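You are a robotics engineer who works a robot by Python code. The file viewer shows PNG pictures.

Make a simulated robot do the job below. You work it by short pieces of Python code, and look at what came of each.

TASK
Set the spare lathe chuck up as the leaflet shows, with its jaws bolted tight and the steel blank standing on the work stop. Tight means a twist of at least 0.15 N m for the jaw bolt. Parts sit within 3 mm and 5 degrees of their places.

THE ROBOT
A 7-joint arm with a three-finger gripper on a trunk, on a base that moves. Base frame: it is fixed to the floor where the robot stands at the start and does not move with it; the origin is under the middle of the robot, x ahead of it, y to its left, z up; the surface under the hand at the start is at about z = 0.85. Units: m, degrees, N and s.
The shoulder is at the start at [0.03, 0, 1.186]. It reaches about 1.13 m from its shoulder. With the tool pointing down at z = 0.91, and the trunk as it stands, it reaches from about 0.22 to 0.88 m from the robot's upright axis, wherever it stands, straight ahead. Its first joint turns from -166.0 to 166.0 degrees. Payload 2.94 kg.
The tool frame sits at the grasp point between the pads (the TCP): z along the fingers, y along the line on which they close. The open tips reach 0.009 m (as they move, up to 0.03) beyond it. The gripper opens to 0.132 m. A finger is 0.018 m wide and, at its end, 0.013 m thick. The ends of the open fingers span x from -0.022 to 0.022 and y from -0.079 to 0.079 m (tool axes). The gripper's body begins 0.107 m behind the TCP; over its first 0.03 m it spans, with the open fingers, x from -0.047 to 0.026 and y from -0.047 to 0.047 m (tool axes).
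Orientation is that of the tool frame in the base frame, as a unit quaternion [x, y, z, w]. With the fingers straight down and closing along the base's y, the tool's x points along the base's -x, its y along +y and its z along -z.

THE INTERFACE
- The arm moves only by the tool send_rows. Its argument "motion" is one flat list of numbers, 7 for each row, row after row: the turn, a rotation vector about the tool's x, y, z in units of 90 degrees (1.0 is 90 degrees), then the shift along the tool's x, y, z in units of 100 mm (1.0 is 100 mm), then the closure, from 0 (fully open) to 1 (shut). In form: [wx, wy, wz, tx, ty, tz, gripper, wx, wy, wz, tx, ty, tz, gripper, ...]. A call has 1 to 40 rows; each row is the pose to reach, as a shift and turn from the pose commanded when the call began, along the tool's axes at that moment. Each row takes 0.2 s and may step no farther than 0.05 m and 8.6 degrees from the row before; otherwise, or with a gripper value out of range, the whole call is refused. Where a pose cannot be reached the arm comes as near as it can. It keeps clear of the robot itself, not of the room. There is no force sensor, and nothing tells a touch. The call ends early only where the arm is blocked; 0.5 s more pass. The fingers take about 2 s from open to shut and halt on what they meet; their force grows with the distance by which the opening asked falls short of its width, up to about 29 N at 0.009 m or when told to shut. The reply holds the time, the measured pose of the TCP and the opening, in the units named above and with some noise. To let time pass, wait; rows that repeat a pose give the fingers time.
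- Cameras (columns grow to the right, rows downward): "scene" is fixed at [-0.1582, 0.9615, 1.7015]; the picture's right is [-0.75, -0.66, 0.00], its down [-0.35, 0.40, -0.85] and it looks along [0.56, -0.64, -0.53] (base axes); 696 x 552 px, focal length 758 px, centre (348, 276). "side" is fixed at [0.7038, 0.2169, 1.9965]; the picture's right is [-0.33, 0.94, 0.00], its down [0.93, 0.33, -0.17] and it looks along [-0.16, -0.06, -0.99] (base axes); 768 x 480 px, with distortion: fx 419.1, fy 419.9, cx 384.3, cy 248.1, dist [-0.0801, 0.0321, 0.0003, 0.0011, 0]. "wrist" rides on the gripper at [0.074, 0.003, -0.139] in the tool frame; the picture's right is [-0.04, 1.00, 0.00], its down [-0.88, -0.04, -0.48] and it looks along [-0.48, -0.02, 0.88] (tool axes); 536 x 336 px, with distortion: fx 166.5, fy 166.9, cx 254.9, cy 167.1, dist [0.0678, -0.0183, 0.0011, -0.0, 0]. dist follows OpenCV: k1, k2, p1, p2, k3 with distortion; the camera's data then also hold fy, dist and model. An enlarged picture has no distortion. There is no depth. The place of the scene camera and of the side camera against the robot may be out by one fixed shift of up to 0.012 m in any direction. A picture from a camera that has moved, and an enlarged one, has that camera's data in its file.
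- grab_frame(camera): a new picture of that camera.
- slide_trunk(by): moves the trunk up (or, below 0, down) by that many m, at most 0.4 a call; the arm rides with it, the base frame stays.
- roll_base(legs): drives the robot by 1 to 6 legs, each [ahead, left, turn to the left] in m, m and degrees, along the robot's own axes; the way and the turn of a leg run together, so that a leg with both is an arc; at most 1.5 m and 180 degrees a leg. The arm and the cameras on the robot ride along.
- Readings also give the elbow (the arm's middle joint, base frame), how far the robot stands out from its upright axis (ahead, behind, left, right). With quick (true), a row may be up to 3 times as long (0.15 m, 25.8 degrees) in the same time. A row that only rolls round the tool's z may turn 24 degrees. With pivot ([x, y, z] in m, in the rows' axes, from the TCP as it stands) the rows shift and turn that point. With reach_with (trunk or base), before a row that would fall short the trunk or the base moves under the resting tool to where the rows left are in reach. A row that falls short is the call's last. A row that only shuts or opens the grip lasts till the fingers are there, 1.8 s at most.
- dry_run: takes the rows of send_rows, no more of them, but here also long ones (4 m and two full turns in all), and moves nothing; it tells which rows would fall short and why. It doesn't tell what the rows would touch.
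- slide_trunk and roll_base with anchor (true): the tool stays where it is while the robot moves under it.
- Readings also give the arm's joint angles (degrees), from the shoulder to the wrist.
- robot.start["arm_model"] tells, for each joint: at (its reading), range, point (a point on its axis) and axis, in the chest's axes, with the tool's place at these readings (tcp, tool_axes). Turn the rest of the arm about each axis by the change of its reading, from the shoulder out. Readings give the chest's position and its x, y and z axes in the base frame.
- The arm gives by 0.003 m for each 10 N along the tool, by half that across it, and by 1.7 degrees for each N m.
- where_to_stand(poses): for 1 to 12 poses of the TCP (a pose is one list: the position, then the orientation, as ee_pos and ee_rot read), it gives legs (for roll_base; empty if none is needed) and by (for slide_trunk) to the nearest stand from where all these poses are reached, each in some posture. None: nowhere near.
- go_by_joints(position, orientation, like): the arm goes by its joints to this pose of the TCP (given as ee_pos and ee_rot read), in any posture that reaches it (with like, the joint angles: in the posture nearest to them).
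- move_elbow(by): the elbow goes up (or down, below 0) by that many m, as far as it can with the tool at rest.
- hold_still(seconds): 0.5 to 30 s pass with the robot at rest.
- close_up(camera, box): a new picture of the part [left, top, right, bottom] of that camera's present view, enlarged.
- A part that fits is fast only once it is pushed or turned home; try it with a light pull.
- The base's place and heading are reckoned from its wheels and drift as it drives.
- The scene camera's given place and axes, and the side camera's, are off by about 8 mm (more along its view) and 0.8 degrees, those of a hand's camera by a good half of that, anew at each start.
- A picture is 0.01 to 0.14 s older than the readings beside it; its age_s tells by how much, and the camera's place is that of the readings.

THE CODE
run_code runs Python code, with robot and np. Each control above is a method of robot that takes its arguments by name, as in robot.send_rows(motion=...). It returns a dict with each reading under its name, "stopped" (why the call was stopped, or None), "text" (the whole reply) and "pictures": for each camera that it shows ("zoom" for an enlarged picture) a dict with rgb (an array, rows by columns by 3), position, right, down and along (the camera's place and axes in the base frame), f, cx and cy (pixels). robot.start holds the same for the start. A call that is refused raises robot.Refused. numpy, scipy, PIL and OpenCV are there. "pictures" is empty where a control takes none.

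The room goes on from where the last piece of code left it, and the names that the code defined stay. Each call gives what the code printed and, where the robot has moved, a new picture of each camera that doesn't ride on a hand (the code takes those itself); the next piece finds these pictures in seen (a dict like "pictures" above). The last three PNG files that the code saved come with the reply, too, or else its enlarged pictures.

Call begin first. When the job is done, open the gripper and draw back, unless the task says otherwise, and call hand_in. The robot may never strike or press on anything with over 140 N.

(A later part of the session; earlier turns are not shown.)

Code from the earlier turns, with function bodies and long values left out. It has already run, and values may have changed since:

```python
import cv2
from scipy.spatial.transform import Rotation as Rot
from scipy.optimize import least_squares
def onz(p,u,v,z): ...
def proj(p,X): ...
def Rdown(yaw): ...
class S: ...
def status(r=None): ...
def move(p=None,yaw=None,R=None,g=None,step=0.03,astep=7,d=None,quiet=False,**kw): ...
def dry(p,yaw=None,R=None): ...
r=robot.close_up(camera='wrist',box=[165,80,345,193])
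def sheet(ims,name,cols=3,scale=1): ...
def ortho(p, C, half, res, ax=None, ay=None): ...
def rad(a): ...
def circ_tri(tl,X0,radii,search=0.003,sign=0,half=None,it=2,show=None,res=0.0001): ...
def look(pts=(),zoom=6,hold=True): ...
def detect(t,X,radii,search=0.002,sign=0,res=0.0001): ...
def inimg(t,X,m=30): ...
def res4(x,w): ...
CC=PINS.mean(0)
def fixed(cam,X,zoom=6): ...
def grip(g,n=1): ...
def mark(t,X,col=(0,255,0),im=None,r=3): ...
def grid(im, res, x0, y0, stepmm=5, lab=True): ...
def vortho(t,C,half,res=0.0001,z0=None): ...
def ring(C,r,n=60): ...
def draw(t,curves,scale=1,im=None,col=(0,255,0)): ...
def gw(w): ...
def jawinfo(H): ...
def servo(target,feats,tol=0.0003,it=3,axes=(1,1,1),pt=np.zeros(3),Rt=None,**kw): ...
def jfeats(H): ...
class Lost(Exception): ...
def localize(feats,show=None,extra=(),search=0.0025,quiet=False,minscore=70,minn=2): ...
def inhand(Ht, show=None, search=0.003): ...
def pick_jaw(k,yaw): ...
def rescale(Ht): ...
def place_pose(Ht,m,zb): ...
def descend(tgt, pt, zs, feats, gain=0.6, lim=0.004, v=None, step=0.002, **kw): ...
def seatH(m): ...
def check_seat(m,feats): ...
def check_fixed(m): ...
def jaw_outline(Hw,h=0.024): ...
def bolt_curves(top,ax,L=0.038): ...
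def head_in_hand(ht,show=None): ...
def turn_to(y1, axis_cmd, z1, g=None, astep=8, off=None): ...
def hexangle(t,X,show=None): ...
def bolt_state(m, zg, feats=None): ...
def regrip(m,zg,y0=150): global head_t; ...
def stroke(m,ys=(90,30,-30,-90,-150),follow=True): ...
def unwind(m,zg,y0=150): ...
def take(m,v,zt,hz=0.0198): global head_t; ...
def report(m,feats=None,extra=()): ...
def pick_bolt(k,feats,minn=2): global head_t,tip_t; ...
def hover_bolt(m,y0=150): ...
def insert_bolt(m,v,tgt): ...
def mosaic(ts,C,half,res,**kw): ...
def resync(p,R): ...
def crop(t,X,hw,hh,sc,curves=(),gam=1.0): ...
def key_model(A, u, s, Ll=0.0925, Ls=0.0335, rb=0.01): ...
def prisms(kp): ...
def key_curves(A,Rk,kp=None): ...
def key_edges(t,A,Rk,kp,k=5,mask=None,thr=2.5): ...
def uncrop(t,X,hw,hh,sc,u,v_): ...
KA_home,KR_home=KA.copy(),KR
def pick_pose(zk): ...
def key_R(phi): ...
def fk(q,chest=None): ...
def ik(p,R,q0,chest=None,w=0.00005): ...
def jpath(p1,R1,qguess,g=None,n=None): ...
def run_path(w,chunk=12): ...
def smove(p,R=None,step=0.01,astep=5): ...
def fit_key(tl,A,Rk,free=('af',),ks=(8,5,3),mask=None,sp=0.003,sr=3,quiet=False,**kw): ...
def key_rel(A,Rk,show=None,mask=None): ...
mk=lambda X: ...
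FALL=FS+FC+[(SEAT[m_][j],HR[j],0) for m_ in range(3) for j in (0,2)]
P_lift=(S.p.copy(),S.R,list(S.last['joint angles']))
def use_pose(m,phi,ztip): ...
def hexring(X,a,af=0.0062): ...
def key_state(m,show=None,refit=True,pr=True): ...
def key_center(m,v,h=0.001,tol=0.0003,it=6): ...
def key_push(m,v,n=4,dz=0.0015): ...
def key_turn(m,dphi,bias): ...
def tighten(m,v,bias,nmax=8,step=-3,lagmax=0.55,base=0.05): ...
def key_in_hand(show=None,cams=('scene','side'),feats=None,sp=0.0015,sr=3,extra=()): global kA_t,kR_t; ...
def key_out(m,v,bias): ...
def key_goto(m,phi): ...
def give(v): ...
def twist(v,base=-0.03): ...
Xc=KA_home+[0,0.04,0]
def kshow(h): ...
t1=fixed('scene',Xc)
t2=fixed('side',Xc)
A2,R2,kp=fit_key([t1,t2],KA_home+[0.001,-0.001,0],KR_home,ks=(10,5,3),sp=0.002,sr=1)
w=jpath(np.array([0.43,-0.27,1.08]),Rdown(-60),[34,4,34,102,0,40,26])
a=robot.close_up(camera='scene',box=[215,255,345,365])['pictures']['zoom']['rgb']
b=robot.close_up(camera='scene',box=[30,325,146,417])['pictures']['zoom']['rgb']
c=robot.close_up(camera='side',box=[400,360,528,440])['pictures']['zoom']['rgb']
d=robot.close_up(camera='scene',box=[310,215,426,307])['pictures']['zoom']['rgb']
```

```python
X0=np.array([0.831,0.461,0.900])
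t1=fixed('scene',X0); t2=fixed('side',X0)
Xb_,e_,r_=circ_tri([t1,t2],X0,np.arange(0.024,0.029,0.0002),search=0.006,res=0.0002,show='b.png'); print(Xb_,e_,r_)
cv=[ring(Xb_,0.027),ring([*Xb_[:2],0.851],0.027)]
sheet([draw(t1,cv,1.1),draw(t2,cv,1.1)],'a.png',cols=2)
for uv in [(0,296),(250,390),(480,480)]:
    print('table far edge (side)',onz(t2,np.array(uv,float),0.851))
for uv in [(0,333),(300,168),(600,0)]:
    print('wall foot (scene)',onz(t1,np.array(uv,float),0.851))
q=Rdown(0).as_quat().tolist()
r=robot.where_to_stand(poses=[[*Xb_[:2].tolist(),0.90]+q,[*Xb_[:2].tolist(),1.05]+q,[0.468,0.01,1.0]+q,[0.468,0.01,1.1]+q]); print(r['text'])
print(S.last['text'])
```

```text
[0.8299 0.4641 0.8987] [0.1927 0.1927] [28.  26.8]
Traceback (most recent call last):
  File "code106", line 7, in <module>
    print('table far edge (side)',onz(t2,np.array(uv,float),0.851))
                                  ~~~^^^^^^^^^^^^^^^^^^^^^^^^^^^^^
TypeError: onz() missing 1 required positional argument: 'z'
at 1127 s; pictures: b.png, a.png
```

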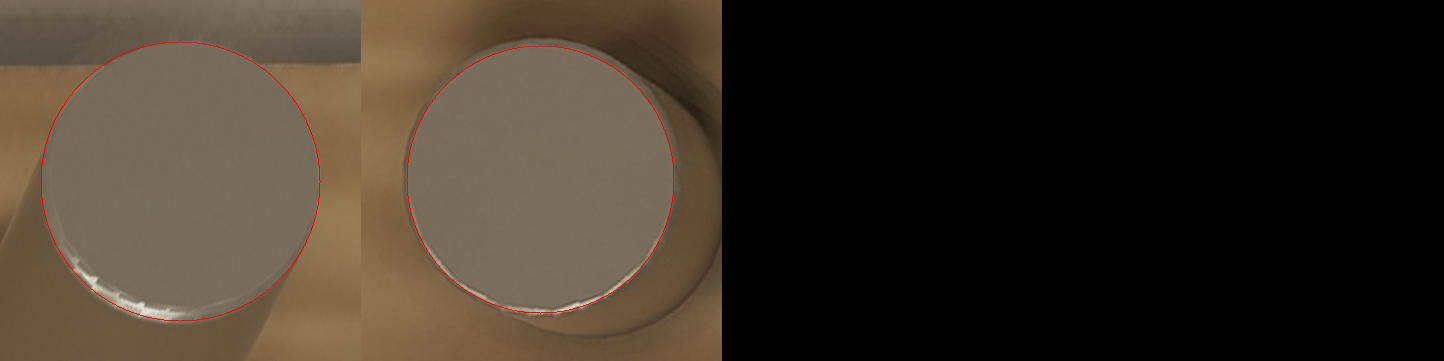

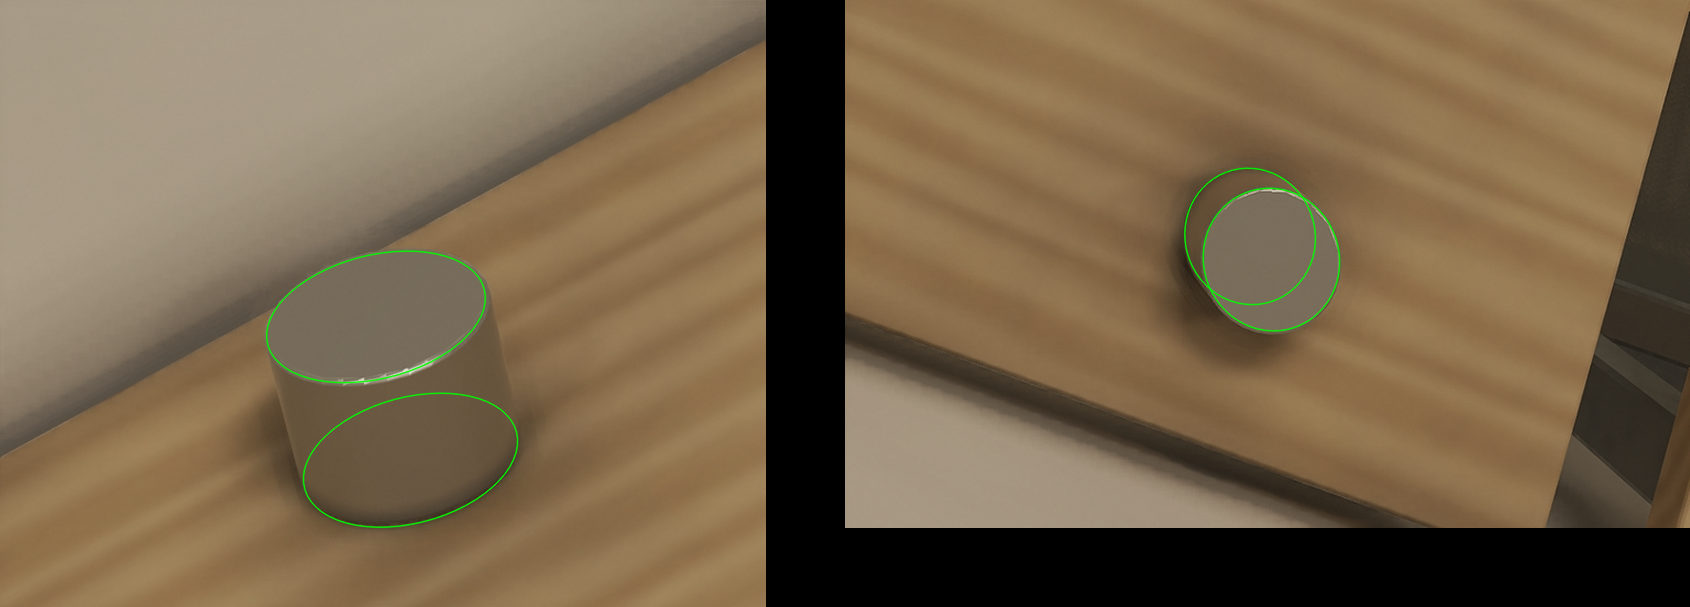

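```python
for uv in [(0,284),(500,470)]:
    print('table far edge (side)',onz(t2,*uv,0.851))
for uv in [(0,415),(696,35)]:
    print('table far edge (scene)',onz(t1,*uv,0.851))
q=Rdown(0).as_quat().tolist()
r=robot.where_to_stand(poses=[[*Xb_[:2].tolist(),0.90]+q,[*Xb_[:2].tolist(),1.05]+q,[0.468,0.01,1.0]+q,[0.468,0.01,1.1]+q]); print(r['text'])
print(S.last['text'])
print(FALL)
```

```text
table far edge (side) [0.9142 0.3162 0.851 ]
table far edge (side) [0.9146 0.5531 0.851 ]
table far edge (scene) [0.9131 0.5333 0.851 ]
table far edge (scene) [0.915  0.2875 0.851 ]
legs: [[0.15, 0.225, 0.0]]
by: 0.2
clock: 1127.3
ee_pos: [0.4308, -0.2716, 1.0802]
ee_rot: [0.501, 0.866, 0.002, -0.001]
grip_width: 0.0105
joint angles: [34.5, 3.5, 23.2, 106.9, 0.4, 46.3, 25.3]
elbow: [0.157, -0.0875, 1.6044]
joints allow a turn about the tool's z of: [140.0, -190.0]
trunk travel left (down, up): [-0.264, 0.276]
robot x, y, heading: [-0.0007, 0.0019, -0.3]
stands out: [0.495, 0.27, 0.272, 0.336]
chest position: [0.0039, -0.001, 1.1998]
chest axes: [[1.0, 0.0, -0.0033], [0.0, 1.0, 0.0009], [0.0033, -0.0009, 1.0]]
[(array([0.4677, 0.0098, 0.9542]), 0.01895, 0), (array([0.505 , 0.075 , 0.9363]), 0.0089, 1), (array([0.3929, 0.0093, 0.9363]), 0.0089, 1), (array([ 0.5058, -0.0549,  0.9363]), 0.0089, 1), (array([ 0.4471, -0.0276,  0.9702]), 0.0044, 0), (array([ 0.4243, -0.0664,  0.9702]), 0.0044, 0), (array([0.4463, 0.0471, 0.9702]), 0.0044, 0), (array([0.4236, 0.086 , 0.9702]), 0.0044, 0), (array([0.5108, 0.0099, 0.9703]), 0.0044, 0), (array([0.5557, 0.0102, 0.9704]), 0.0044, 0)]
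at 1127 s; pictures: scene, side
```

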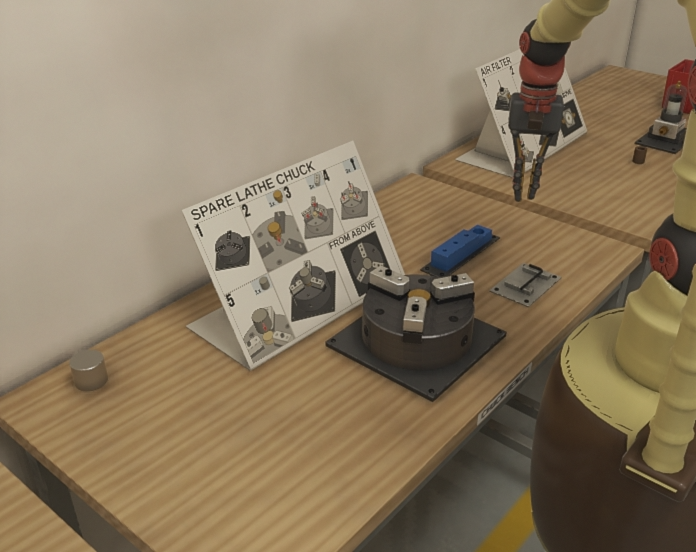

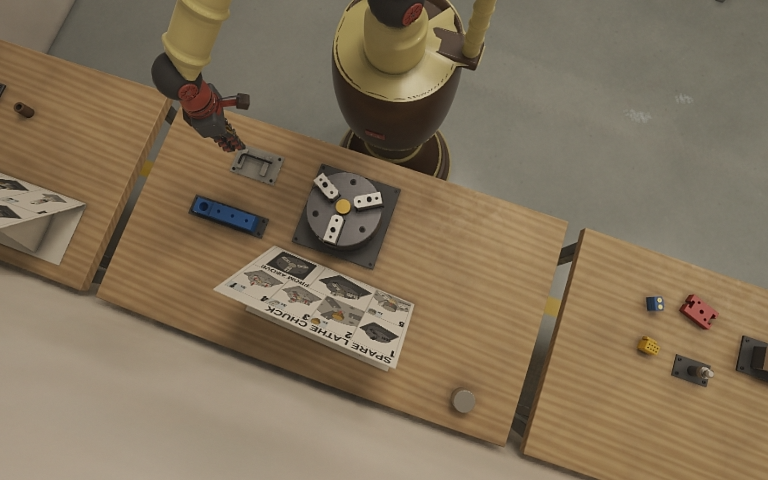

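```python
smove([0.50,0.01,1.08],Rdown(0),step=0.02); grip(gw(0.085),3)
smove([0.54,0.013,1.02],Rdown(0),step=0.015)
ANGS=[-119.6,120.4,0.4]
NOSE=[np.array([*(CC[:2]+0.028*rad(a)[:2]),0.9702]) for a in ANGS]
v=localize(FALL,extra=[[*CC[:2],0.9702]]+NOSE)
t=v['tiles'][len(FALL)]
ims=[]
for a,X,tt in zip(ANGS,NOSE,v['tiles'][-3:]):
    u=np.array([*rad(a)[:2],0]); w_=np.cross([0,0,1],u)
    im,G=ortho(tt,X,0.012,0.00005,ax=w_,ay=-u); im=im.copy()
    for k in range(-3,4): cv2.line(im,(0,240+20*k),(40 if k else 90,240+20*k),(255,0,0),1)
    ims.append(im)
im,G=ortho(t,[*CC[:2],0.9702],0.048,0.0002); im=im.copy(); cv2.circle(im,(240,240),140,(255,0,0),1); ims.append(im)
sheet(ims,'a.png',cols=2)
```

```text
p [0.4988 0.0084 1.0805] err mm [-1.2 -1.6  0.5] yaw -0.11 rot err [-0.   -0.   -0.11] w 0.0105 J [-0.9, 1.3, 24.1, 108.6, 0.1, 45.8, 1.0]
g 0.3560606060606061 w 0.0852 t 1133.1
p [0.5401 0.0128 1.0205] err mm [ 0.1 -0.2  0.5] yaw -0.23 rot err [-0.11  0.11 -0.23] w 0.0852 J [-1.3, 9.9, 26.5, 102.9, 0.0, 40.6, 1.4]
loc [0.5405 0.0124 1.0196] true-cmd [ 0.47 -0.61 -0.4 ] rot [ 0.02  0.07 -0.21] keep [1 1 1 1 1 1 1 1 1] res px [0.1 1.5 0.6 0.3 0.7 0.4 0.6 0.4 0.2] vs reading [ 0.1 -0.1 -0.3]
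at 1135 s; pictures: scene, side, a.png
```

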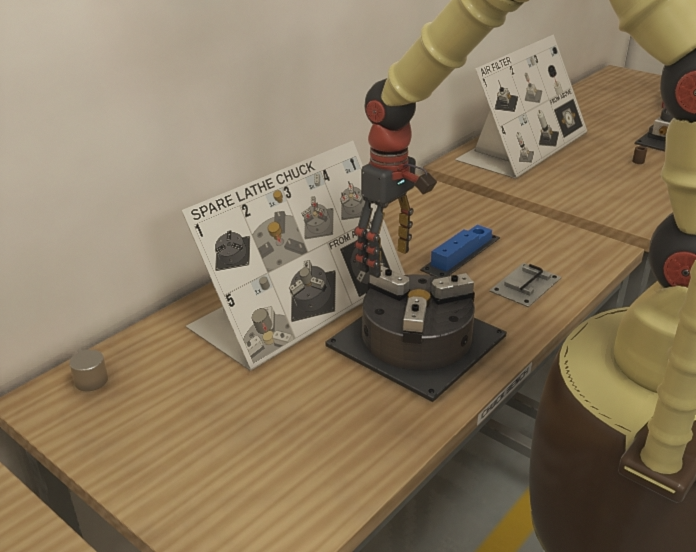

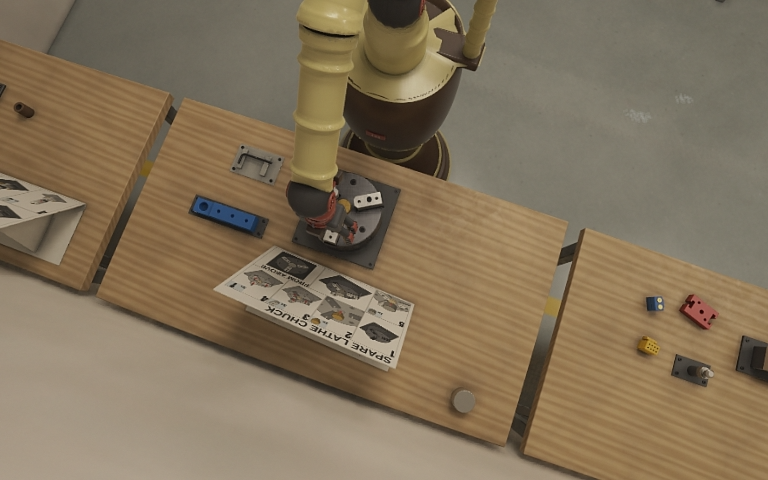

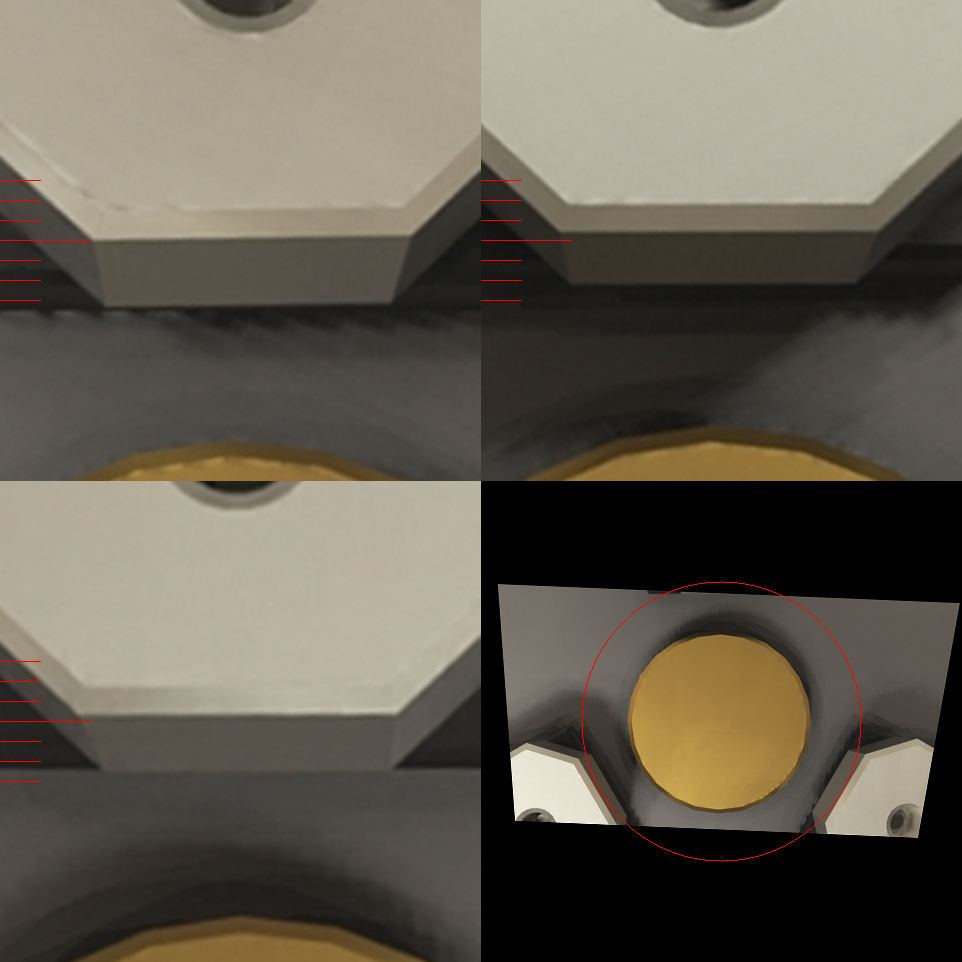

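```python
smove([0.46,0.0,1.12],Rdown(0),step=0.02)
print(S.last['text'])
r=robot.roll_base(legs=[[0.0,0.42,0.0]]); S.last=r; print(r['text'])
```

```text
p [ 0.46   -0.0015  1.1216] err mm [ 0.  -1.5  1.6] yaw -0.23 rot err [ 0.    0.   -0.23] w 0.0854 J [0.3, -5.7, 22.8, 113.1, 0.0, 49.7, -0.2]
clock: 1137.5
ee_pos: [0.46, -0.0015, 1.1216]
ee_rot: [0.002, 1.0, 0.0, 0.0]
grip_width: 0.0854
joint angles: [0.3, -5.7, 22.8, 113.1, 0.0, 49.7, -0.2]
elbow: [0.1117, -0.0006, 1.6256]
joints allow a turn about the tool's z of: [170.0, -170.0]
trunk travel left (down, up): [-0.264, 0.276]
robot x, y, heading: [-0.0007, 0.0019, -0.3]
stands out: [0.511, 0.27, 0.275, 0.27]
chest position: [0.0039, 0.0012, 1.1988]
chest axes: [[1.0, 0.0, -0.003], [0.0, 1.0, -0.0009], [0.003, 0.0009, 1.0]]
clock: 1140.4
ee_pos: [0.4572, 0.4126, 1.12]
ee_rot: [0.001, 1.0, 0.001, 0.0]
grip_width: 0.0854
joint angles: [0.5, -5.7, 22.8, 113.1, 0.1, 49.7, -0.3]
elbow: [0.1117, 0.412, 1.6272]
trunk travel left (down, up): [-0.264, 0.276]
robot x, y, heading: [-0.0016, 0.4153, 0.3]
stands out: [0.511, 0.27, 0.273, 0.27]
chest position: [0.002, 0.4131, 1.1998]
chest axes: [[1.0, 0.0023, -0.0031], [-0.0023, 1.0, 0.0001], [0.0031, -0.0001, 1.0]]
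at 1140 s; pictures: scene, side
```

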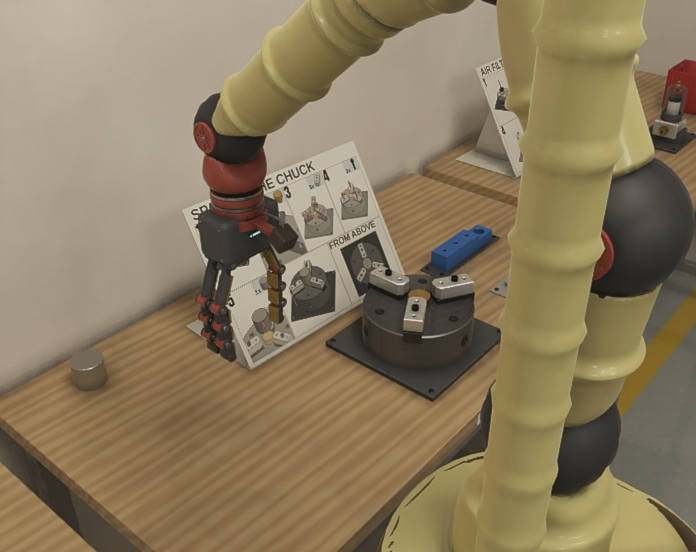

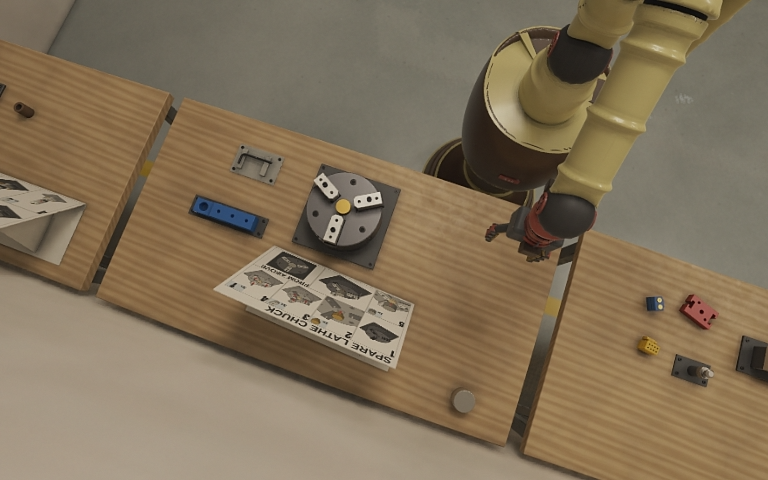

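```python
resync([0.46,0.40,1.12],Rdown(0))
smove([0.50,0.01,1.06],Rdown(0),step=0.02)
v=look([f[0] for f in FALL])
ims=[]
for (X,r_,sg),t in zip(FALL,v['tiles']):
    if t is None or not inimg(t,X,15): continue
    uv,Xp,bb=detect(t,X,[r_],search=0.012,sign=sg,res=0.0002)
    print(X.round(4),((Xp-X)*1000).round(2),round(bb[0]))
    im=ortho(t,Xp,0.024,0.0002)[0].copy(); cv2.circle(im,(120,120),int(round(r_/0.0002)),(255,0,0),1); ims.append(im)
sheet(ims,'a.png',cols=5)
```

```text
None
p [0.4593 0.4002 1.1204] err mm [-0.7  0.2  0.4] yaw 0.00 rot err [0.   0.23 0.  ] w 0.0857 J [2.2, -5.3, 22.7, 112.6, 0.0, 49.8, -2.0]
p [0.5004 0.0098 1.0601] err mm [ 0.4 -0.2  0.1] yaw 0.00 rot err [0.11 0.23 0.  ] w 0.0857 J [40.8, 21.4, 20.5, 85.1, 0.1, 52.8, -40.8]
[0.4677 0.0098 0.9542] [-2.2 -1.   0. ] 155
[0.505  0.075  0.9363] [-2.4 -0.6  0. ] 168
[0.3929 0.0093 0.9363] [-2.2 -0.8  0. ] 193
[ 0.5058 -0.0549  0.9363] [-2.  -0.6  0. ] 160
[ 0.4471 -0.0276  0.9702] [-2. -1.  0.] 173
[ 0.4243 -0.0664  0.9702] [-2. -1.  0.] 160
[0.4463 0.0471 0.9702] [-2.2 -1.2  0. ] 232
[0.4236 0.086  0.9702] [-2.4 -1.4  0. ] 247
[0.5108 0.0099 0.9703] [-2.4 -0.8  0. ] 169
[0.5557 0.0102 0.9704] [-2.4 -0.8  0. ] 162
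at 1147 s; pictures: scene, side, a.png
```

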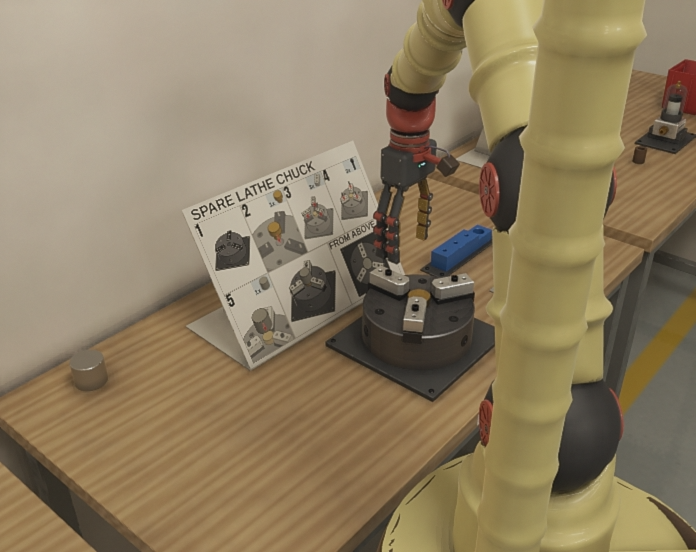

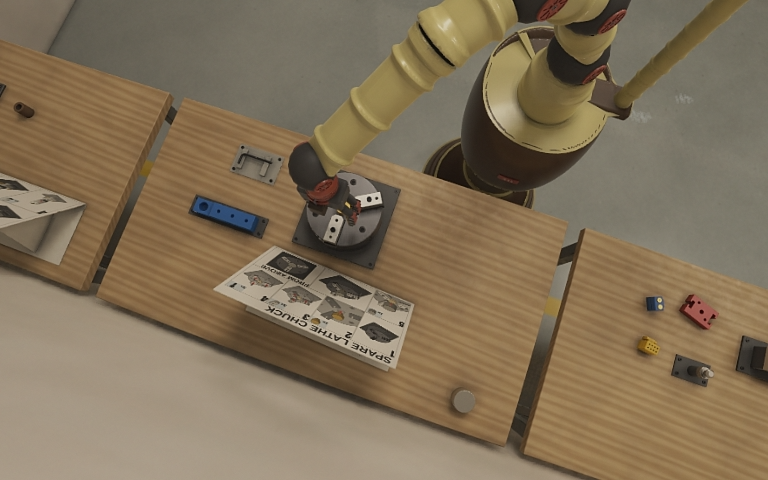

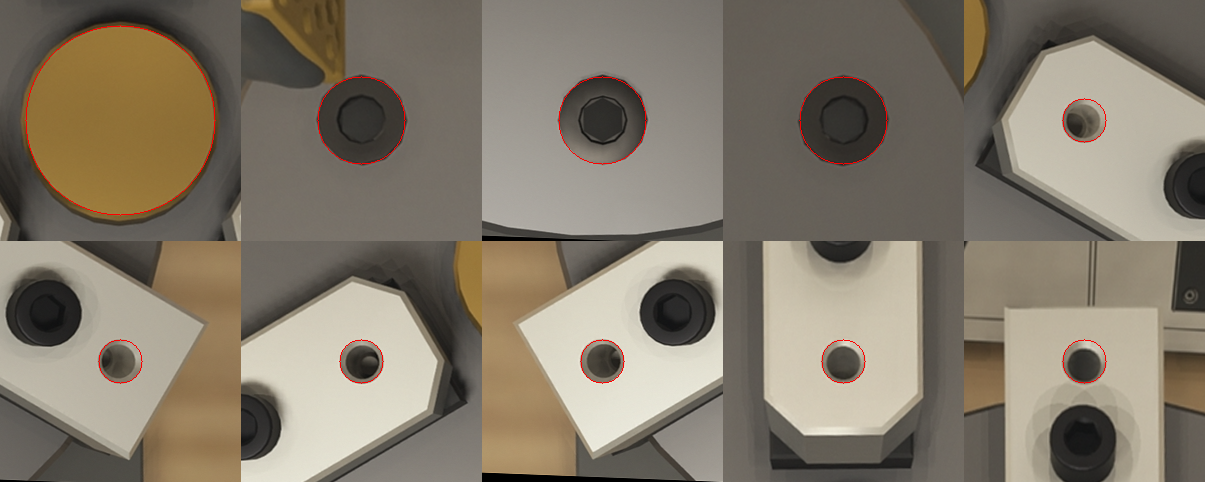

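```python
Pw=[];Po=[]
for k in range(3):
    v=look([f[0] for f in FALL])
    for (X,r_,sg),t in zip(FALL,v['tiles']):
        if t is None or not inimg(t,X,15): continue
        uv,Xp,bb=detect(t,X+[-0.0022,-0.0009,0],[r_],search=0.002,sign=sg,res=0.0001 if r_<0.01 else 0.0002)
        Pw.append(X);Po.append(Xp)
Pw=np.array(Pw);Po=np.array(Po)
C0=np.array([0.4679,0.0100,0.9542])
s=least_squares(lambda x:(C0+Rot.from_euler('z',x[2],degrees=True).apply(Pw-C0)+[x[0],x[1],0]-Po)[:,:2].ravel(),[0,0,0]); OD=s.x; print(OD,s.fun.std())
def W2O(X): return C0+Rot.from_euler('z',OD[2],degrees=True).apply(np.array(X)-C0)+[OD[0],OD[1],0]
def O2W(X): return C0+Rot.from_euler('z',-OD[2],degrees=True).apply(np.array(X)-[OD[0],OD[1],0]-C0)
F2=[(W2O(X),r_,sg) for X,r_,sg in FALL]; C2=W2O(C0)
v=localize(F2)
smove([0.50,0.20,1.08],Rdown(0),step=0.02)
smove([0.55,0.45,1.06],Rdown(0),step=0.02)
BL=W2O(Xb_); print(BL)
print(dry([BL[0],BL[1],1.0],0)); print(dry([BL[0],BL[1],0.90],0))
```

```text
[-0.0022 -0.0009  0.1471] 0.00015860572819457436
loc [0.5003 0.0092 1.0605] true-cmd [ 0.27 -0.84  0.52] rot [0.03 0.11 0.  ] keep [1 1 1 1 1 1 1 1 1 1] res px [0.1 1.1 1.4 0.4 0.4 0.7 0.9 1.  0.5 0.1] vs reading [-0.   0.1  0.5]
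p [0.5004 0.2008 1.0794] err mm [ 0.4  0.8 -0.6] yaw 0.00 rot err [-0.11  0.11  0.  ] w 0.0857 J [24.6, 6.7, 24.2, 100.5, -0.1, 48.3, -24.3]
p [0.5496 0.45   1.0599] err mm [-0.4  0.  -0.1] yaw 0.00 rot err [0.   0.11 0.  ] w 0.0857 J [-3.8, 8.1, 25.6, 99.8, 0.0, 46.3, 4.0]
[0.8265 0.4641 0.8987]
every row is in reach
every row is in reach
at 1156 s; pictures: scene, side, 6536_zoom.png, 6537_zoom.png, 6538_zoom.png
```

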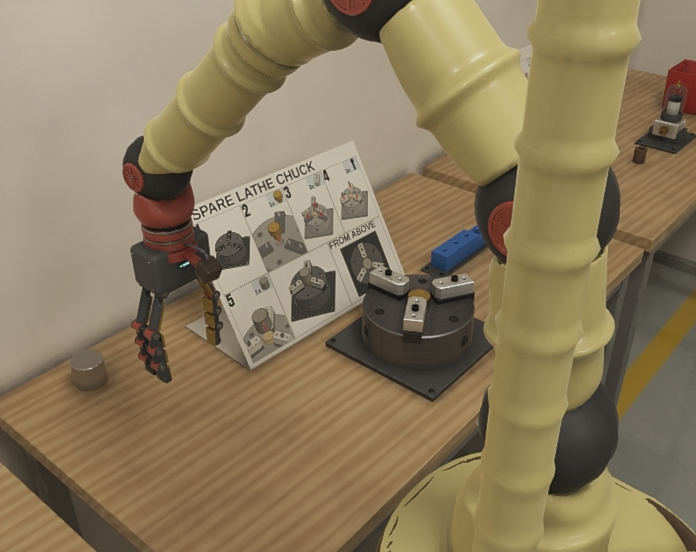

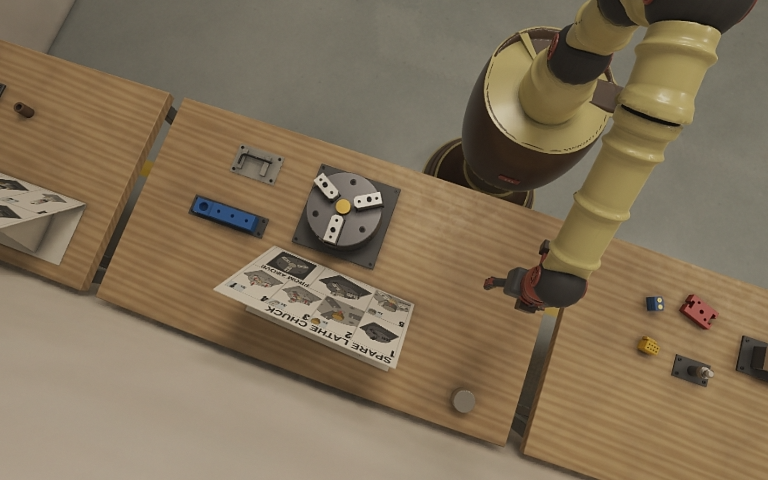

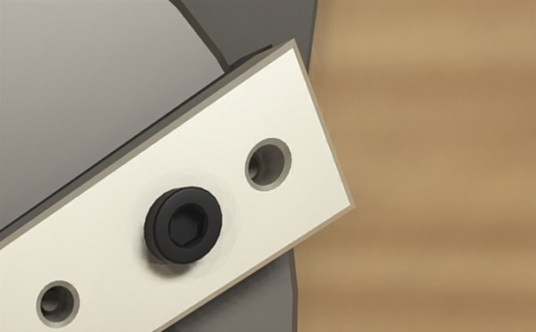

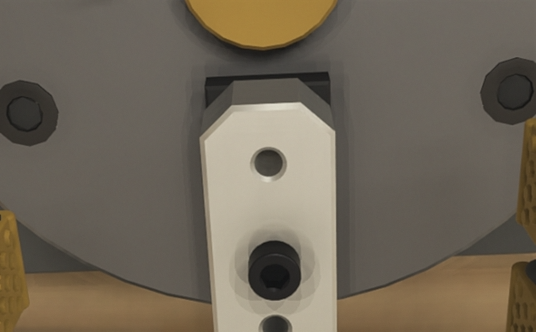

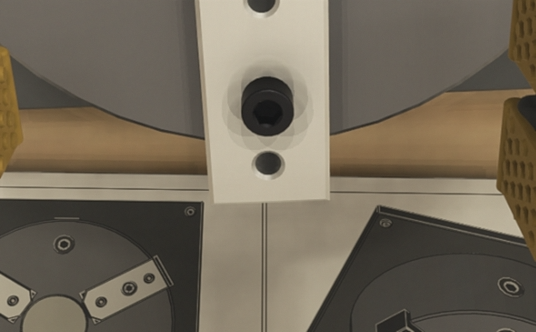

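```python
smove([0.74,0.464,0.99],Rdown(0),step=0.015)
va=look([BL],zoom=4)
smove([BL[0],BL[1],0.965],Rdown(0),step=0.01)
vb=look([BL],zoom=4)
X,e_,r_=circ_tri([va['tiles'][0],vb['tiles'][0]],BL,np.arange(0.025,0.029,0.0001),search=0.005,res=0.0002,show='b.png'); print(X,e_,r_)
cv=[ring(X,0.027),ring([*X[:2],0.851],0.028)]
sheet([draw(va['tiles'][0],cv,1.5),draw(vb['tiles'][0],cv,1.5)],'a.png',cols=2); print(S.last['text'])
```

```text
p [0.7396 0.4636 0.9884] err mm [-0.4 -0.4 -1.6] yaw 0.00 rot err [0.   0.23 0.  ] w 0.085 J [-3.8, 37.7, 18.8, 68.7, 0.0, 54.6, 4.0]
p [0.8256 0.463  0.9645] err mm [-0.8896 -1.1475 -0.5   ] yaw 0.00 rot err [0.   0.23 0.  ] w 0.0857 J [-3.4, 54.5, 11.5, 50.1, 0.0, 63.5, 3.5]
[0.8296 0.4641 0.8946] [0.4 0.4] [27.7 27.6]
clock: 1162.6
ee_pos: [0.8279, 0.4638, 0.9639]
ee_rot: [0.0, 1.0, 0.0, -0.002]
grip_width: 0.085
joint angles: [-3.4, 54.7, 11.4, 49.9, 0.0, 63.6, 3.5]
elbow: [0.4318, 0.4403, 1.3842]
trunk travel left (down, up): [-0.264, 0.276]
robot x, y, heading: [-0.0016, 0.4149, 0.3]
stands out: [0.88, 0.27, 0.276, 0.27]
chest position: [0.0066, 0.4162, 1.2]
chest axes: [[1.0, 0.0022, -0.0071], [-0.0022, 1.0, -0.0013], [0.0071, 0.0014, 1.0]]
at 1163 s; pictures: scene, side, b.png, a.png
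```

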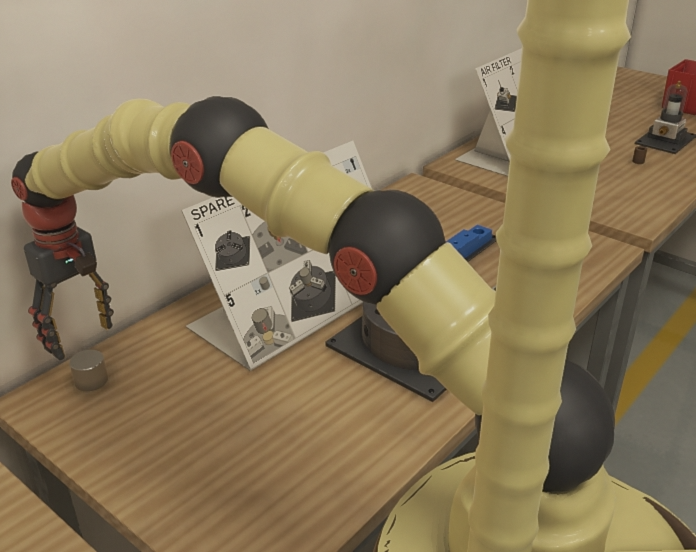

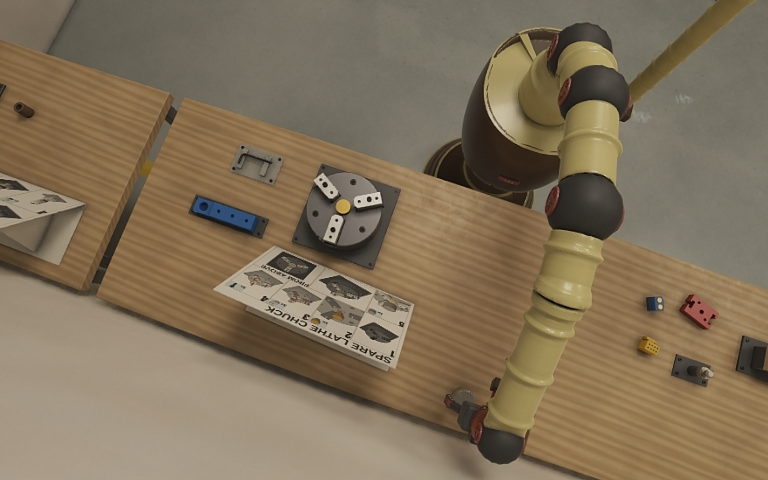

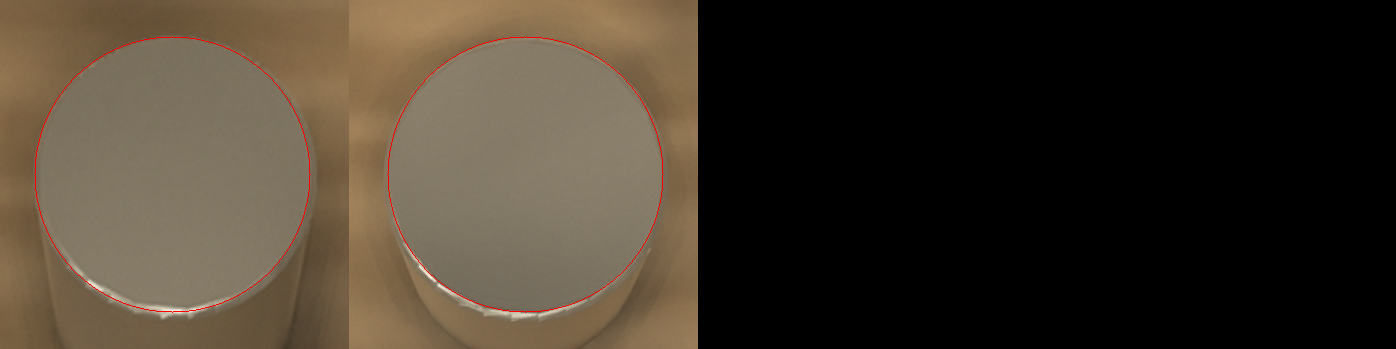

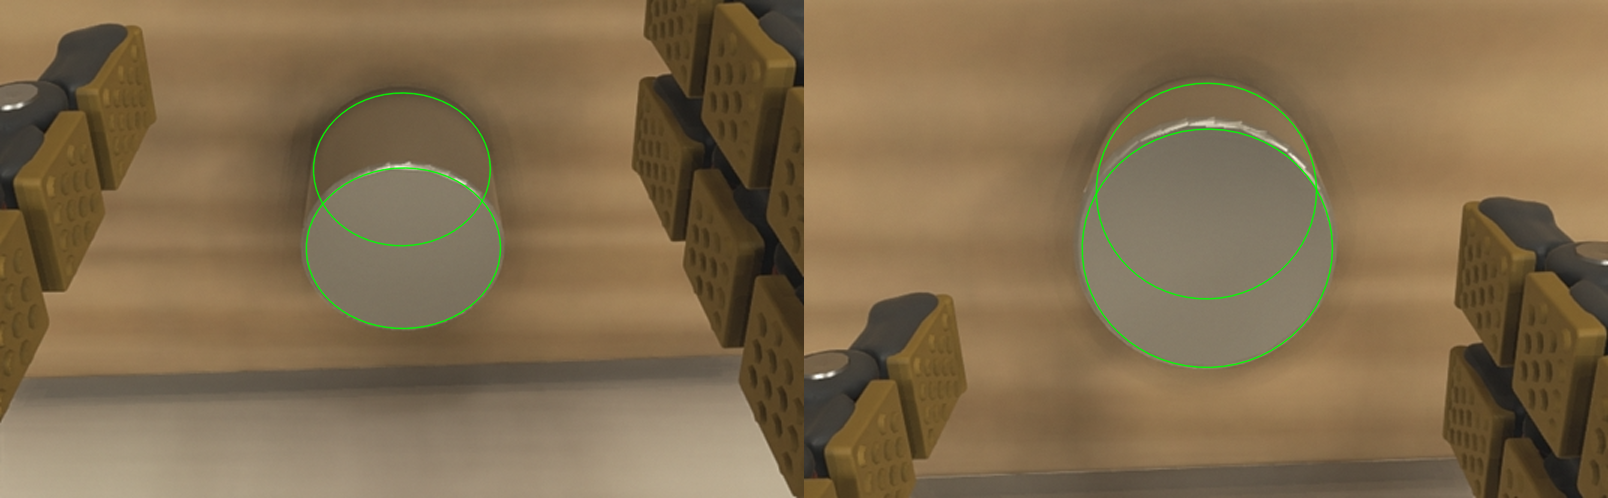

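```python
from scipy.spatial import ConvexHull
from scipy.ndimage import map_coordinates, gaussian_filter
BP=dict(R=0.028,H=0.048,c=0.001)
def cyl_pts(bp,n=96):
    a=np.arange(n)*2*np.pi/n; o=[]
    for r_,z in ((bp['R']-bp['c'],0),(bp['R'],-bp['c']),(bp['R'],-bp['H']+bp['c']),(bp['R']-bp['c'],-bp['H'])):
        o.append(np.c_[r_*np.cos(a),r_*np.sin(a),np.full(n,z)])
    return np.vstack(o)
def cyl_sil(t,T,Rb,bp):
    U=proj(t,T+Rb.apply(cyl_pts(bp))); h=ConvexHull(U).vertices; return U,h
def cyl_edges(t,T,Rb,bp,k,mask=None,ming=2.0):
    if '_g' not in t: t['_g']=gaussian_filter(t['rgb'].astype(float),(0.8,0.8,0))
    U,h=cyl_sil(t,T,Rb,bp); P=cyl_pts(bp); out=[]; H_,W_=t['rgb'].shape[:2]; s=np.arange(-k,k+0.01,0.25)
    for a,b in zip(h,np.roll(h,-1)):
        d=U[b]-U[a]; L=np.linalg.norm(d)
        if L<0.5: continue
        n=np.array([d[1],-d[0]])/L; m_=max(1,int(L/5))
        for fr in (np.arange(m_)+0.5)/m_:
            q=U[a]+d*fr
            if not(k+3<q[0]<W_-k-3 and k+3<q[1]<H_-k-3): continue
            if mask and not mask(t,P[a]*(1-fr)+P[b]*fr): continue
            pr=0
            for o in (-1.5,0,1.5):
                pts=q+s[:,None]*n+o*d/L
                pr=pr+np.stack([map_coordinates(t['_g'][...,c],[pts[:,1],pts[:,0]],order=1) for c in range(3)],1)/3
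            g=np.linalg.norm(np.gradient(pr,0.25,axis=0),axis=1); i=np.argmax(g)
            if g[i]<ming or i in (0,len(s)-1): continue
            out.append((t,a,b,fr,n,q+s[i]*n))
    return out
def fit_cyl(tl,T,Rb,free=(),ks=(8,5,3),sp=(0.003,0.003,0.003),sr=0.01,mask=None,bottom=None,bp=None,quiet=False):
    bp=dict(bp or BP); x=np.r_[np.zeros(5),[bp[n] for n in free]]; xf=x[5:].copy(); T0=np.array(T)
    def un(x):
        q=dict(bp); q.update(dict(zip(free,x[5:])))
        if bottom: q['H']=T0[2]+x[2]-bottom
        return T0+x[:3],Rot.from_rotvec([x[3],x[4],0])*Rb,q
    for k in ks:
        E=[e for t in tl for e in cyl_edges(t,*un(x),k,mask)]
        ids={id(t):[e for e in E if e[0] is t] for t in tl}
        arr=[(t,)+tuple(np.array([e[j] for e in ids[id(t)]]) for j in range(1,6)) for t in tl if ids[id(t)]]
        def f(x):
            T_,R_,q=un(x); W=T_+R_.apply(cyl_pts(q)); o=[]
            for t,a,b,fr,n,uv in arr:
                U=proj(t,W); o.append(((U[a]*(1-fr[:,None])+U[b]*fr[:,None]-uv)*n).sum(1))
            f.o=o; o=np.concatenate(o); c=max(0.7,k/4)
            return np.r_[np.sign(o)*c*np.sqrt(np.log1p((o/c)**2))/1.5,x[:3]/np.array(sp),x[3:5]/np.radians(sr),(x[5:]-xf)/0.001]
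        x=least_squares(f,x,x_scale=0.001).x
    f(x)
    if not quiet: print('cyl n',[len(o) for o in f.o],'med px',[round(float(np.median(np.abs(o))),2) for o in f.o],'shift',(x[:3]*1000).round(2),'tilt',np.degrees(x[3:5]).round(2),{k:round(float(v_)*1000,2) for k,v_ in un(x)[2].items()})
    return un(x)
def cyl_curve(t,T,Rb,bp):
    W=T+Rb.apply(cyl_pts(bp)); U,h=cyl_sil(t,T,Rb,bp); return [W[np.r_[h,h[0]]],W[np.r_[np.arange(96),0]]]
I_=Rot.identity()
Tw,_,bpw=fit_cyl([t1,t2],Xb_,I_,free=('R',),bottom=0.851); print(Tw)
Ta,_,bpa=fit_cyl([vb['tiles'][0]],[0.8275,0.4641,Tw[2]],I_,free=('R',),sp=(0.003,0.003,1e-5),bottom=0.851); print(Ta)
Ta2,_,bpa2=fit_cyl([va['tiles'][0]],[0.8275,0.4641,Tw[2]],I_,free=('R',),sp=(0.003,0.003,0.003),bottom=0.851); print(Ta2)
sheet([crop(t1,Tw-[0,0,0.02],400,280,2,cyl_curve(t1,Tw,I_,bpw),0.8),crop(t2,Tw-[0,0,0.02],400,280,3,cyl_curve(t2,Tw,I_,bpw),0.8),draw(vb['tiles'][0],cyl_curve(vb['tiles'][0],Ta,I_,bpa),1.5),draw(va['tiles'][0],cyl_curve(va['tiles'][0],Ta2,I_,bpa2),1.5)],'a.png',cols=2)
```

```text
cyl n [139, 102] med px [0.45, 0.77] shift [ 0.35 -0.39  0.66] tilt [0. 0.] {'R': 27.78, 'H': 48.33, 'c': 1.0}
[0.8302 0.4637 0.8993]
cyl n [109] med px [0.3] shift [ 0.19 -0.25 -0.  ] tilt [-0.  0.] {'R': 27.54, 'H': 48.33, 'c': 1.0}
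[0.8277 0.4639 0.8993]
cyl n [115] med px [0.19] shift [-0.78 -0.1  -0.55] tilt [ 0. -0.] {'R': 27.85, 'H': 47.78, 'c': 1.0}
[0.8267 0.464  0.8988]
at 1163 s; pictures: a.png
```

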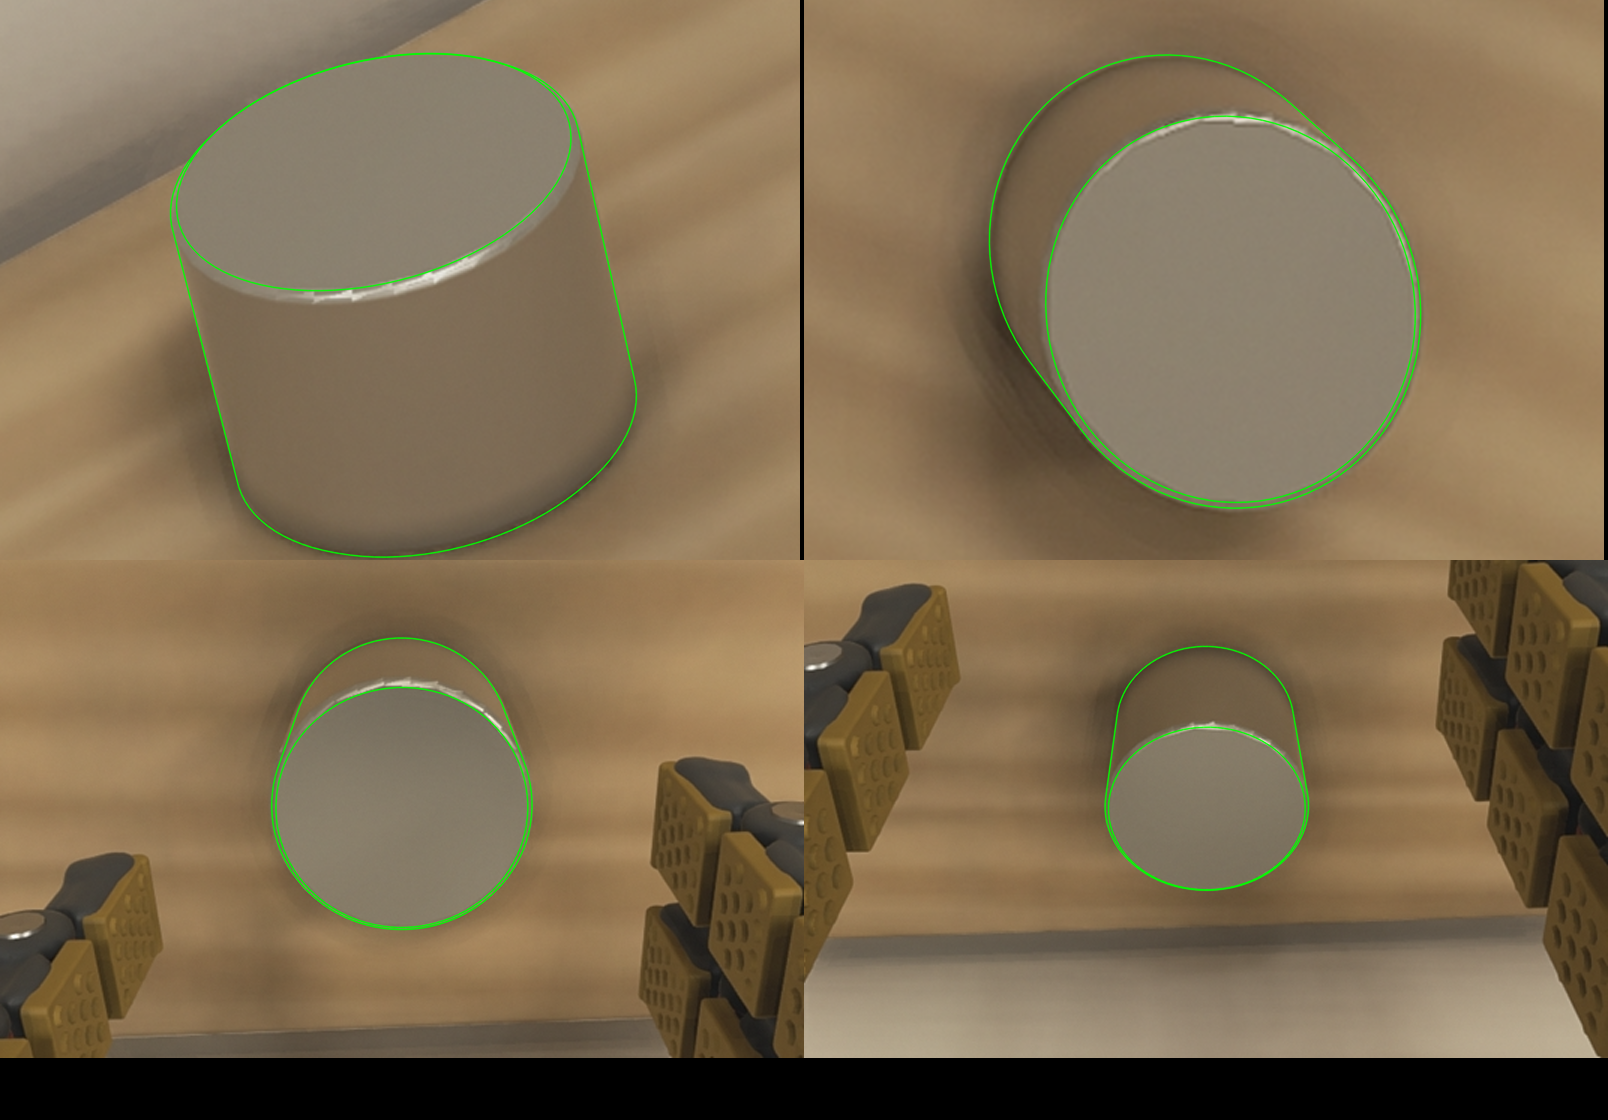

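```python
BP=dict(R=0.0277,H=0.0482,c=0.001); BL=np.array([0.8273,0.4639,0.8992])
grip(gw(0.0554),3)
v=look([S.p+[0,0.027,-0.005],S.p+[0,-0.027,-0.005]],zoom=5); tp,tR=v['T']
def TL(y,x): return np.array([tp+tR.apply([x,y,z]) for z in (-0.04,-0.02,0,0.01,0.02,0.03)])
cv=[TL(0.0277-0.00055,0.022),TL(-0.0277-0.00055,0.009)]+[np.array([tp+tR.apply([x,y0+d,z]) for d in (-0.002,0.002)]) for z in (-0.02,0,0.01,0.02,0.03) for x,y0 in ((0.022,0.0272),(0.009,-0.0282))]
ts=fixed('scene',O2W(tp),5)
sheet([draw(t,cv,1.5) for t in v['tiles']]+[draw(ts,[np.array([O2W(p) for p in c]) for c in cv],1.2)],'a.png',cols=2)
```

```text
g 0.5803030303030303 w 0.0558 t 1164.8
at 1165 s; pictures: scene, side, a.png
```

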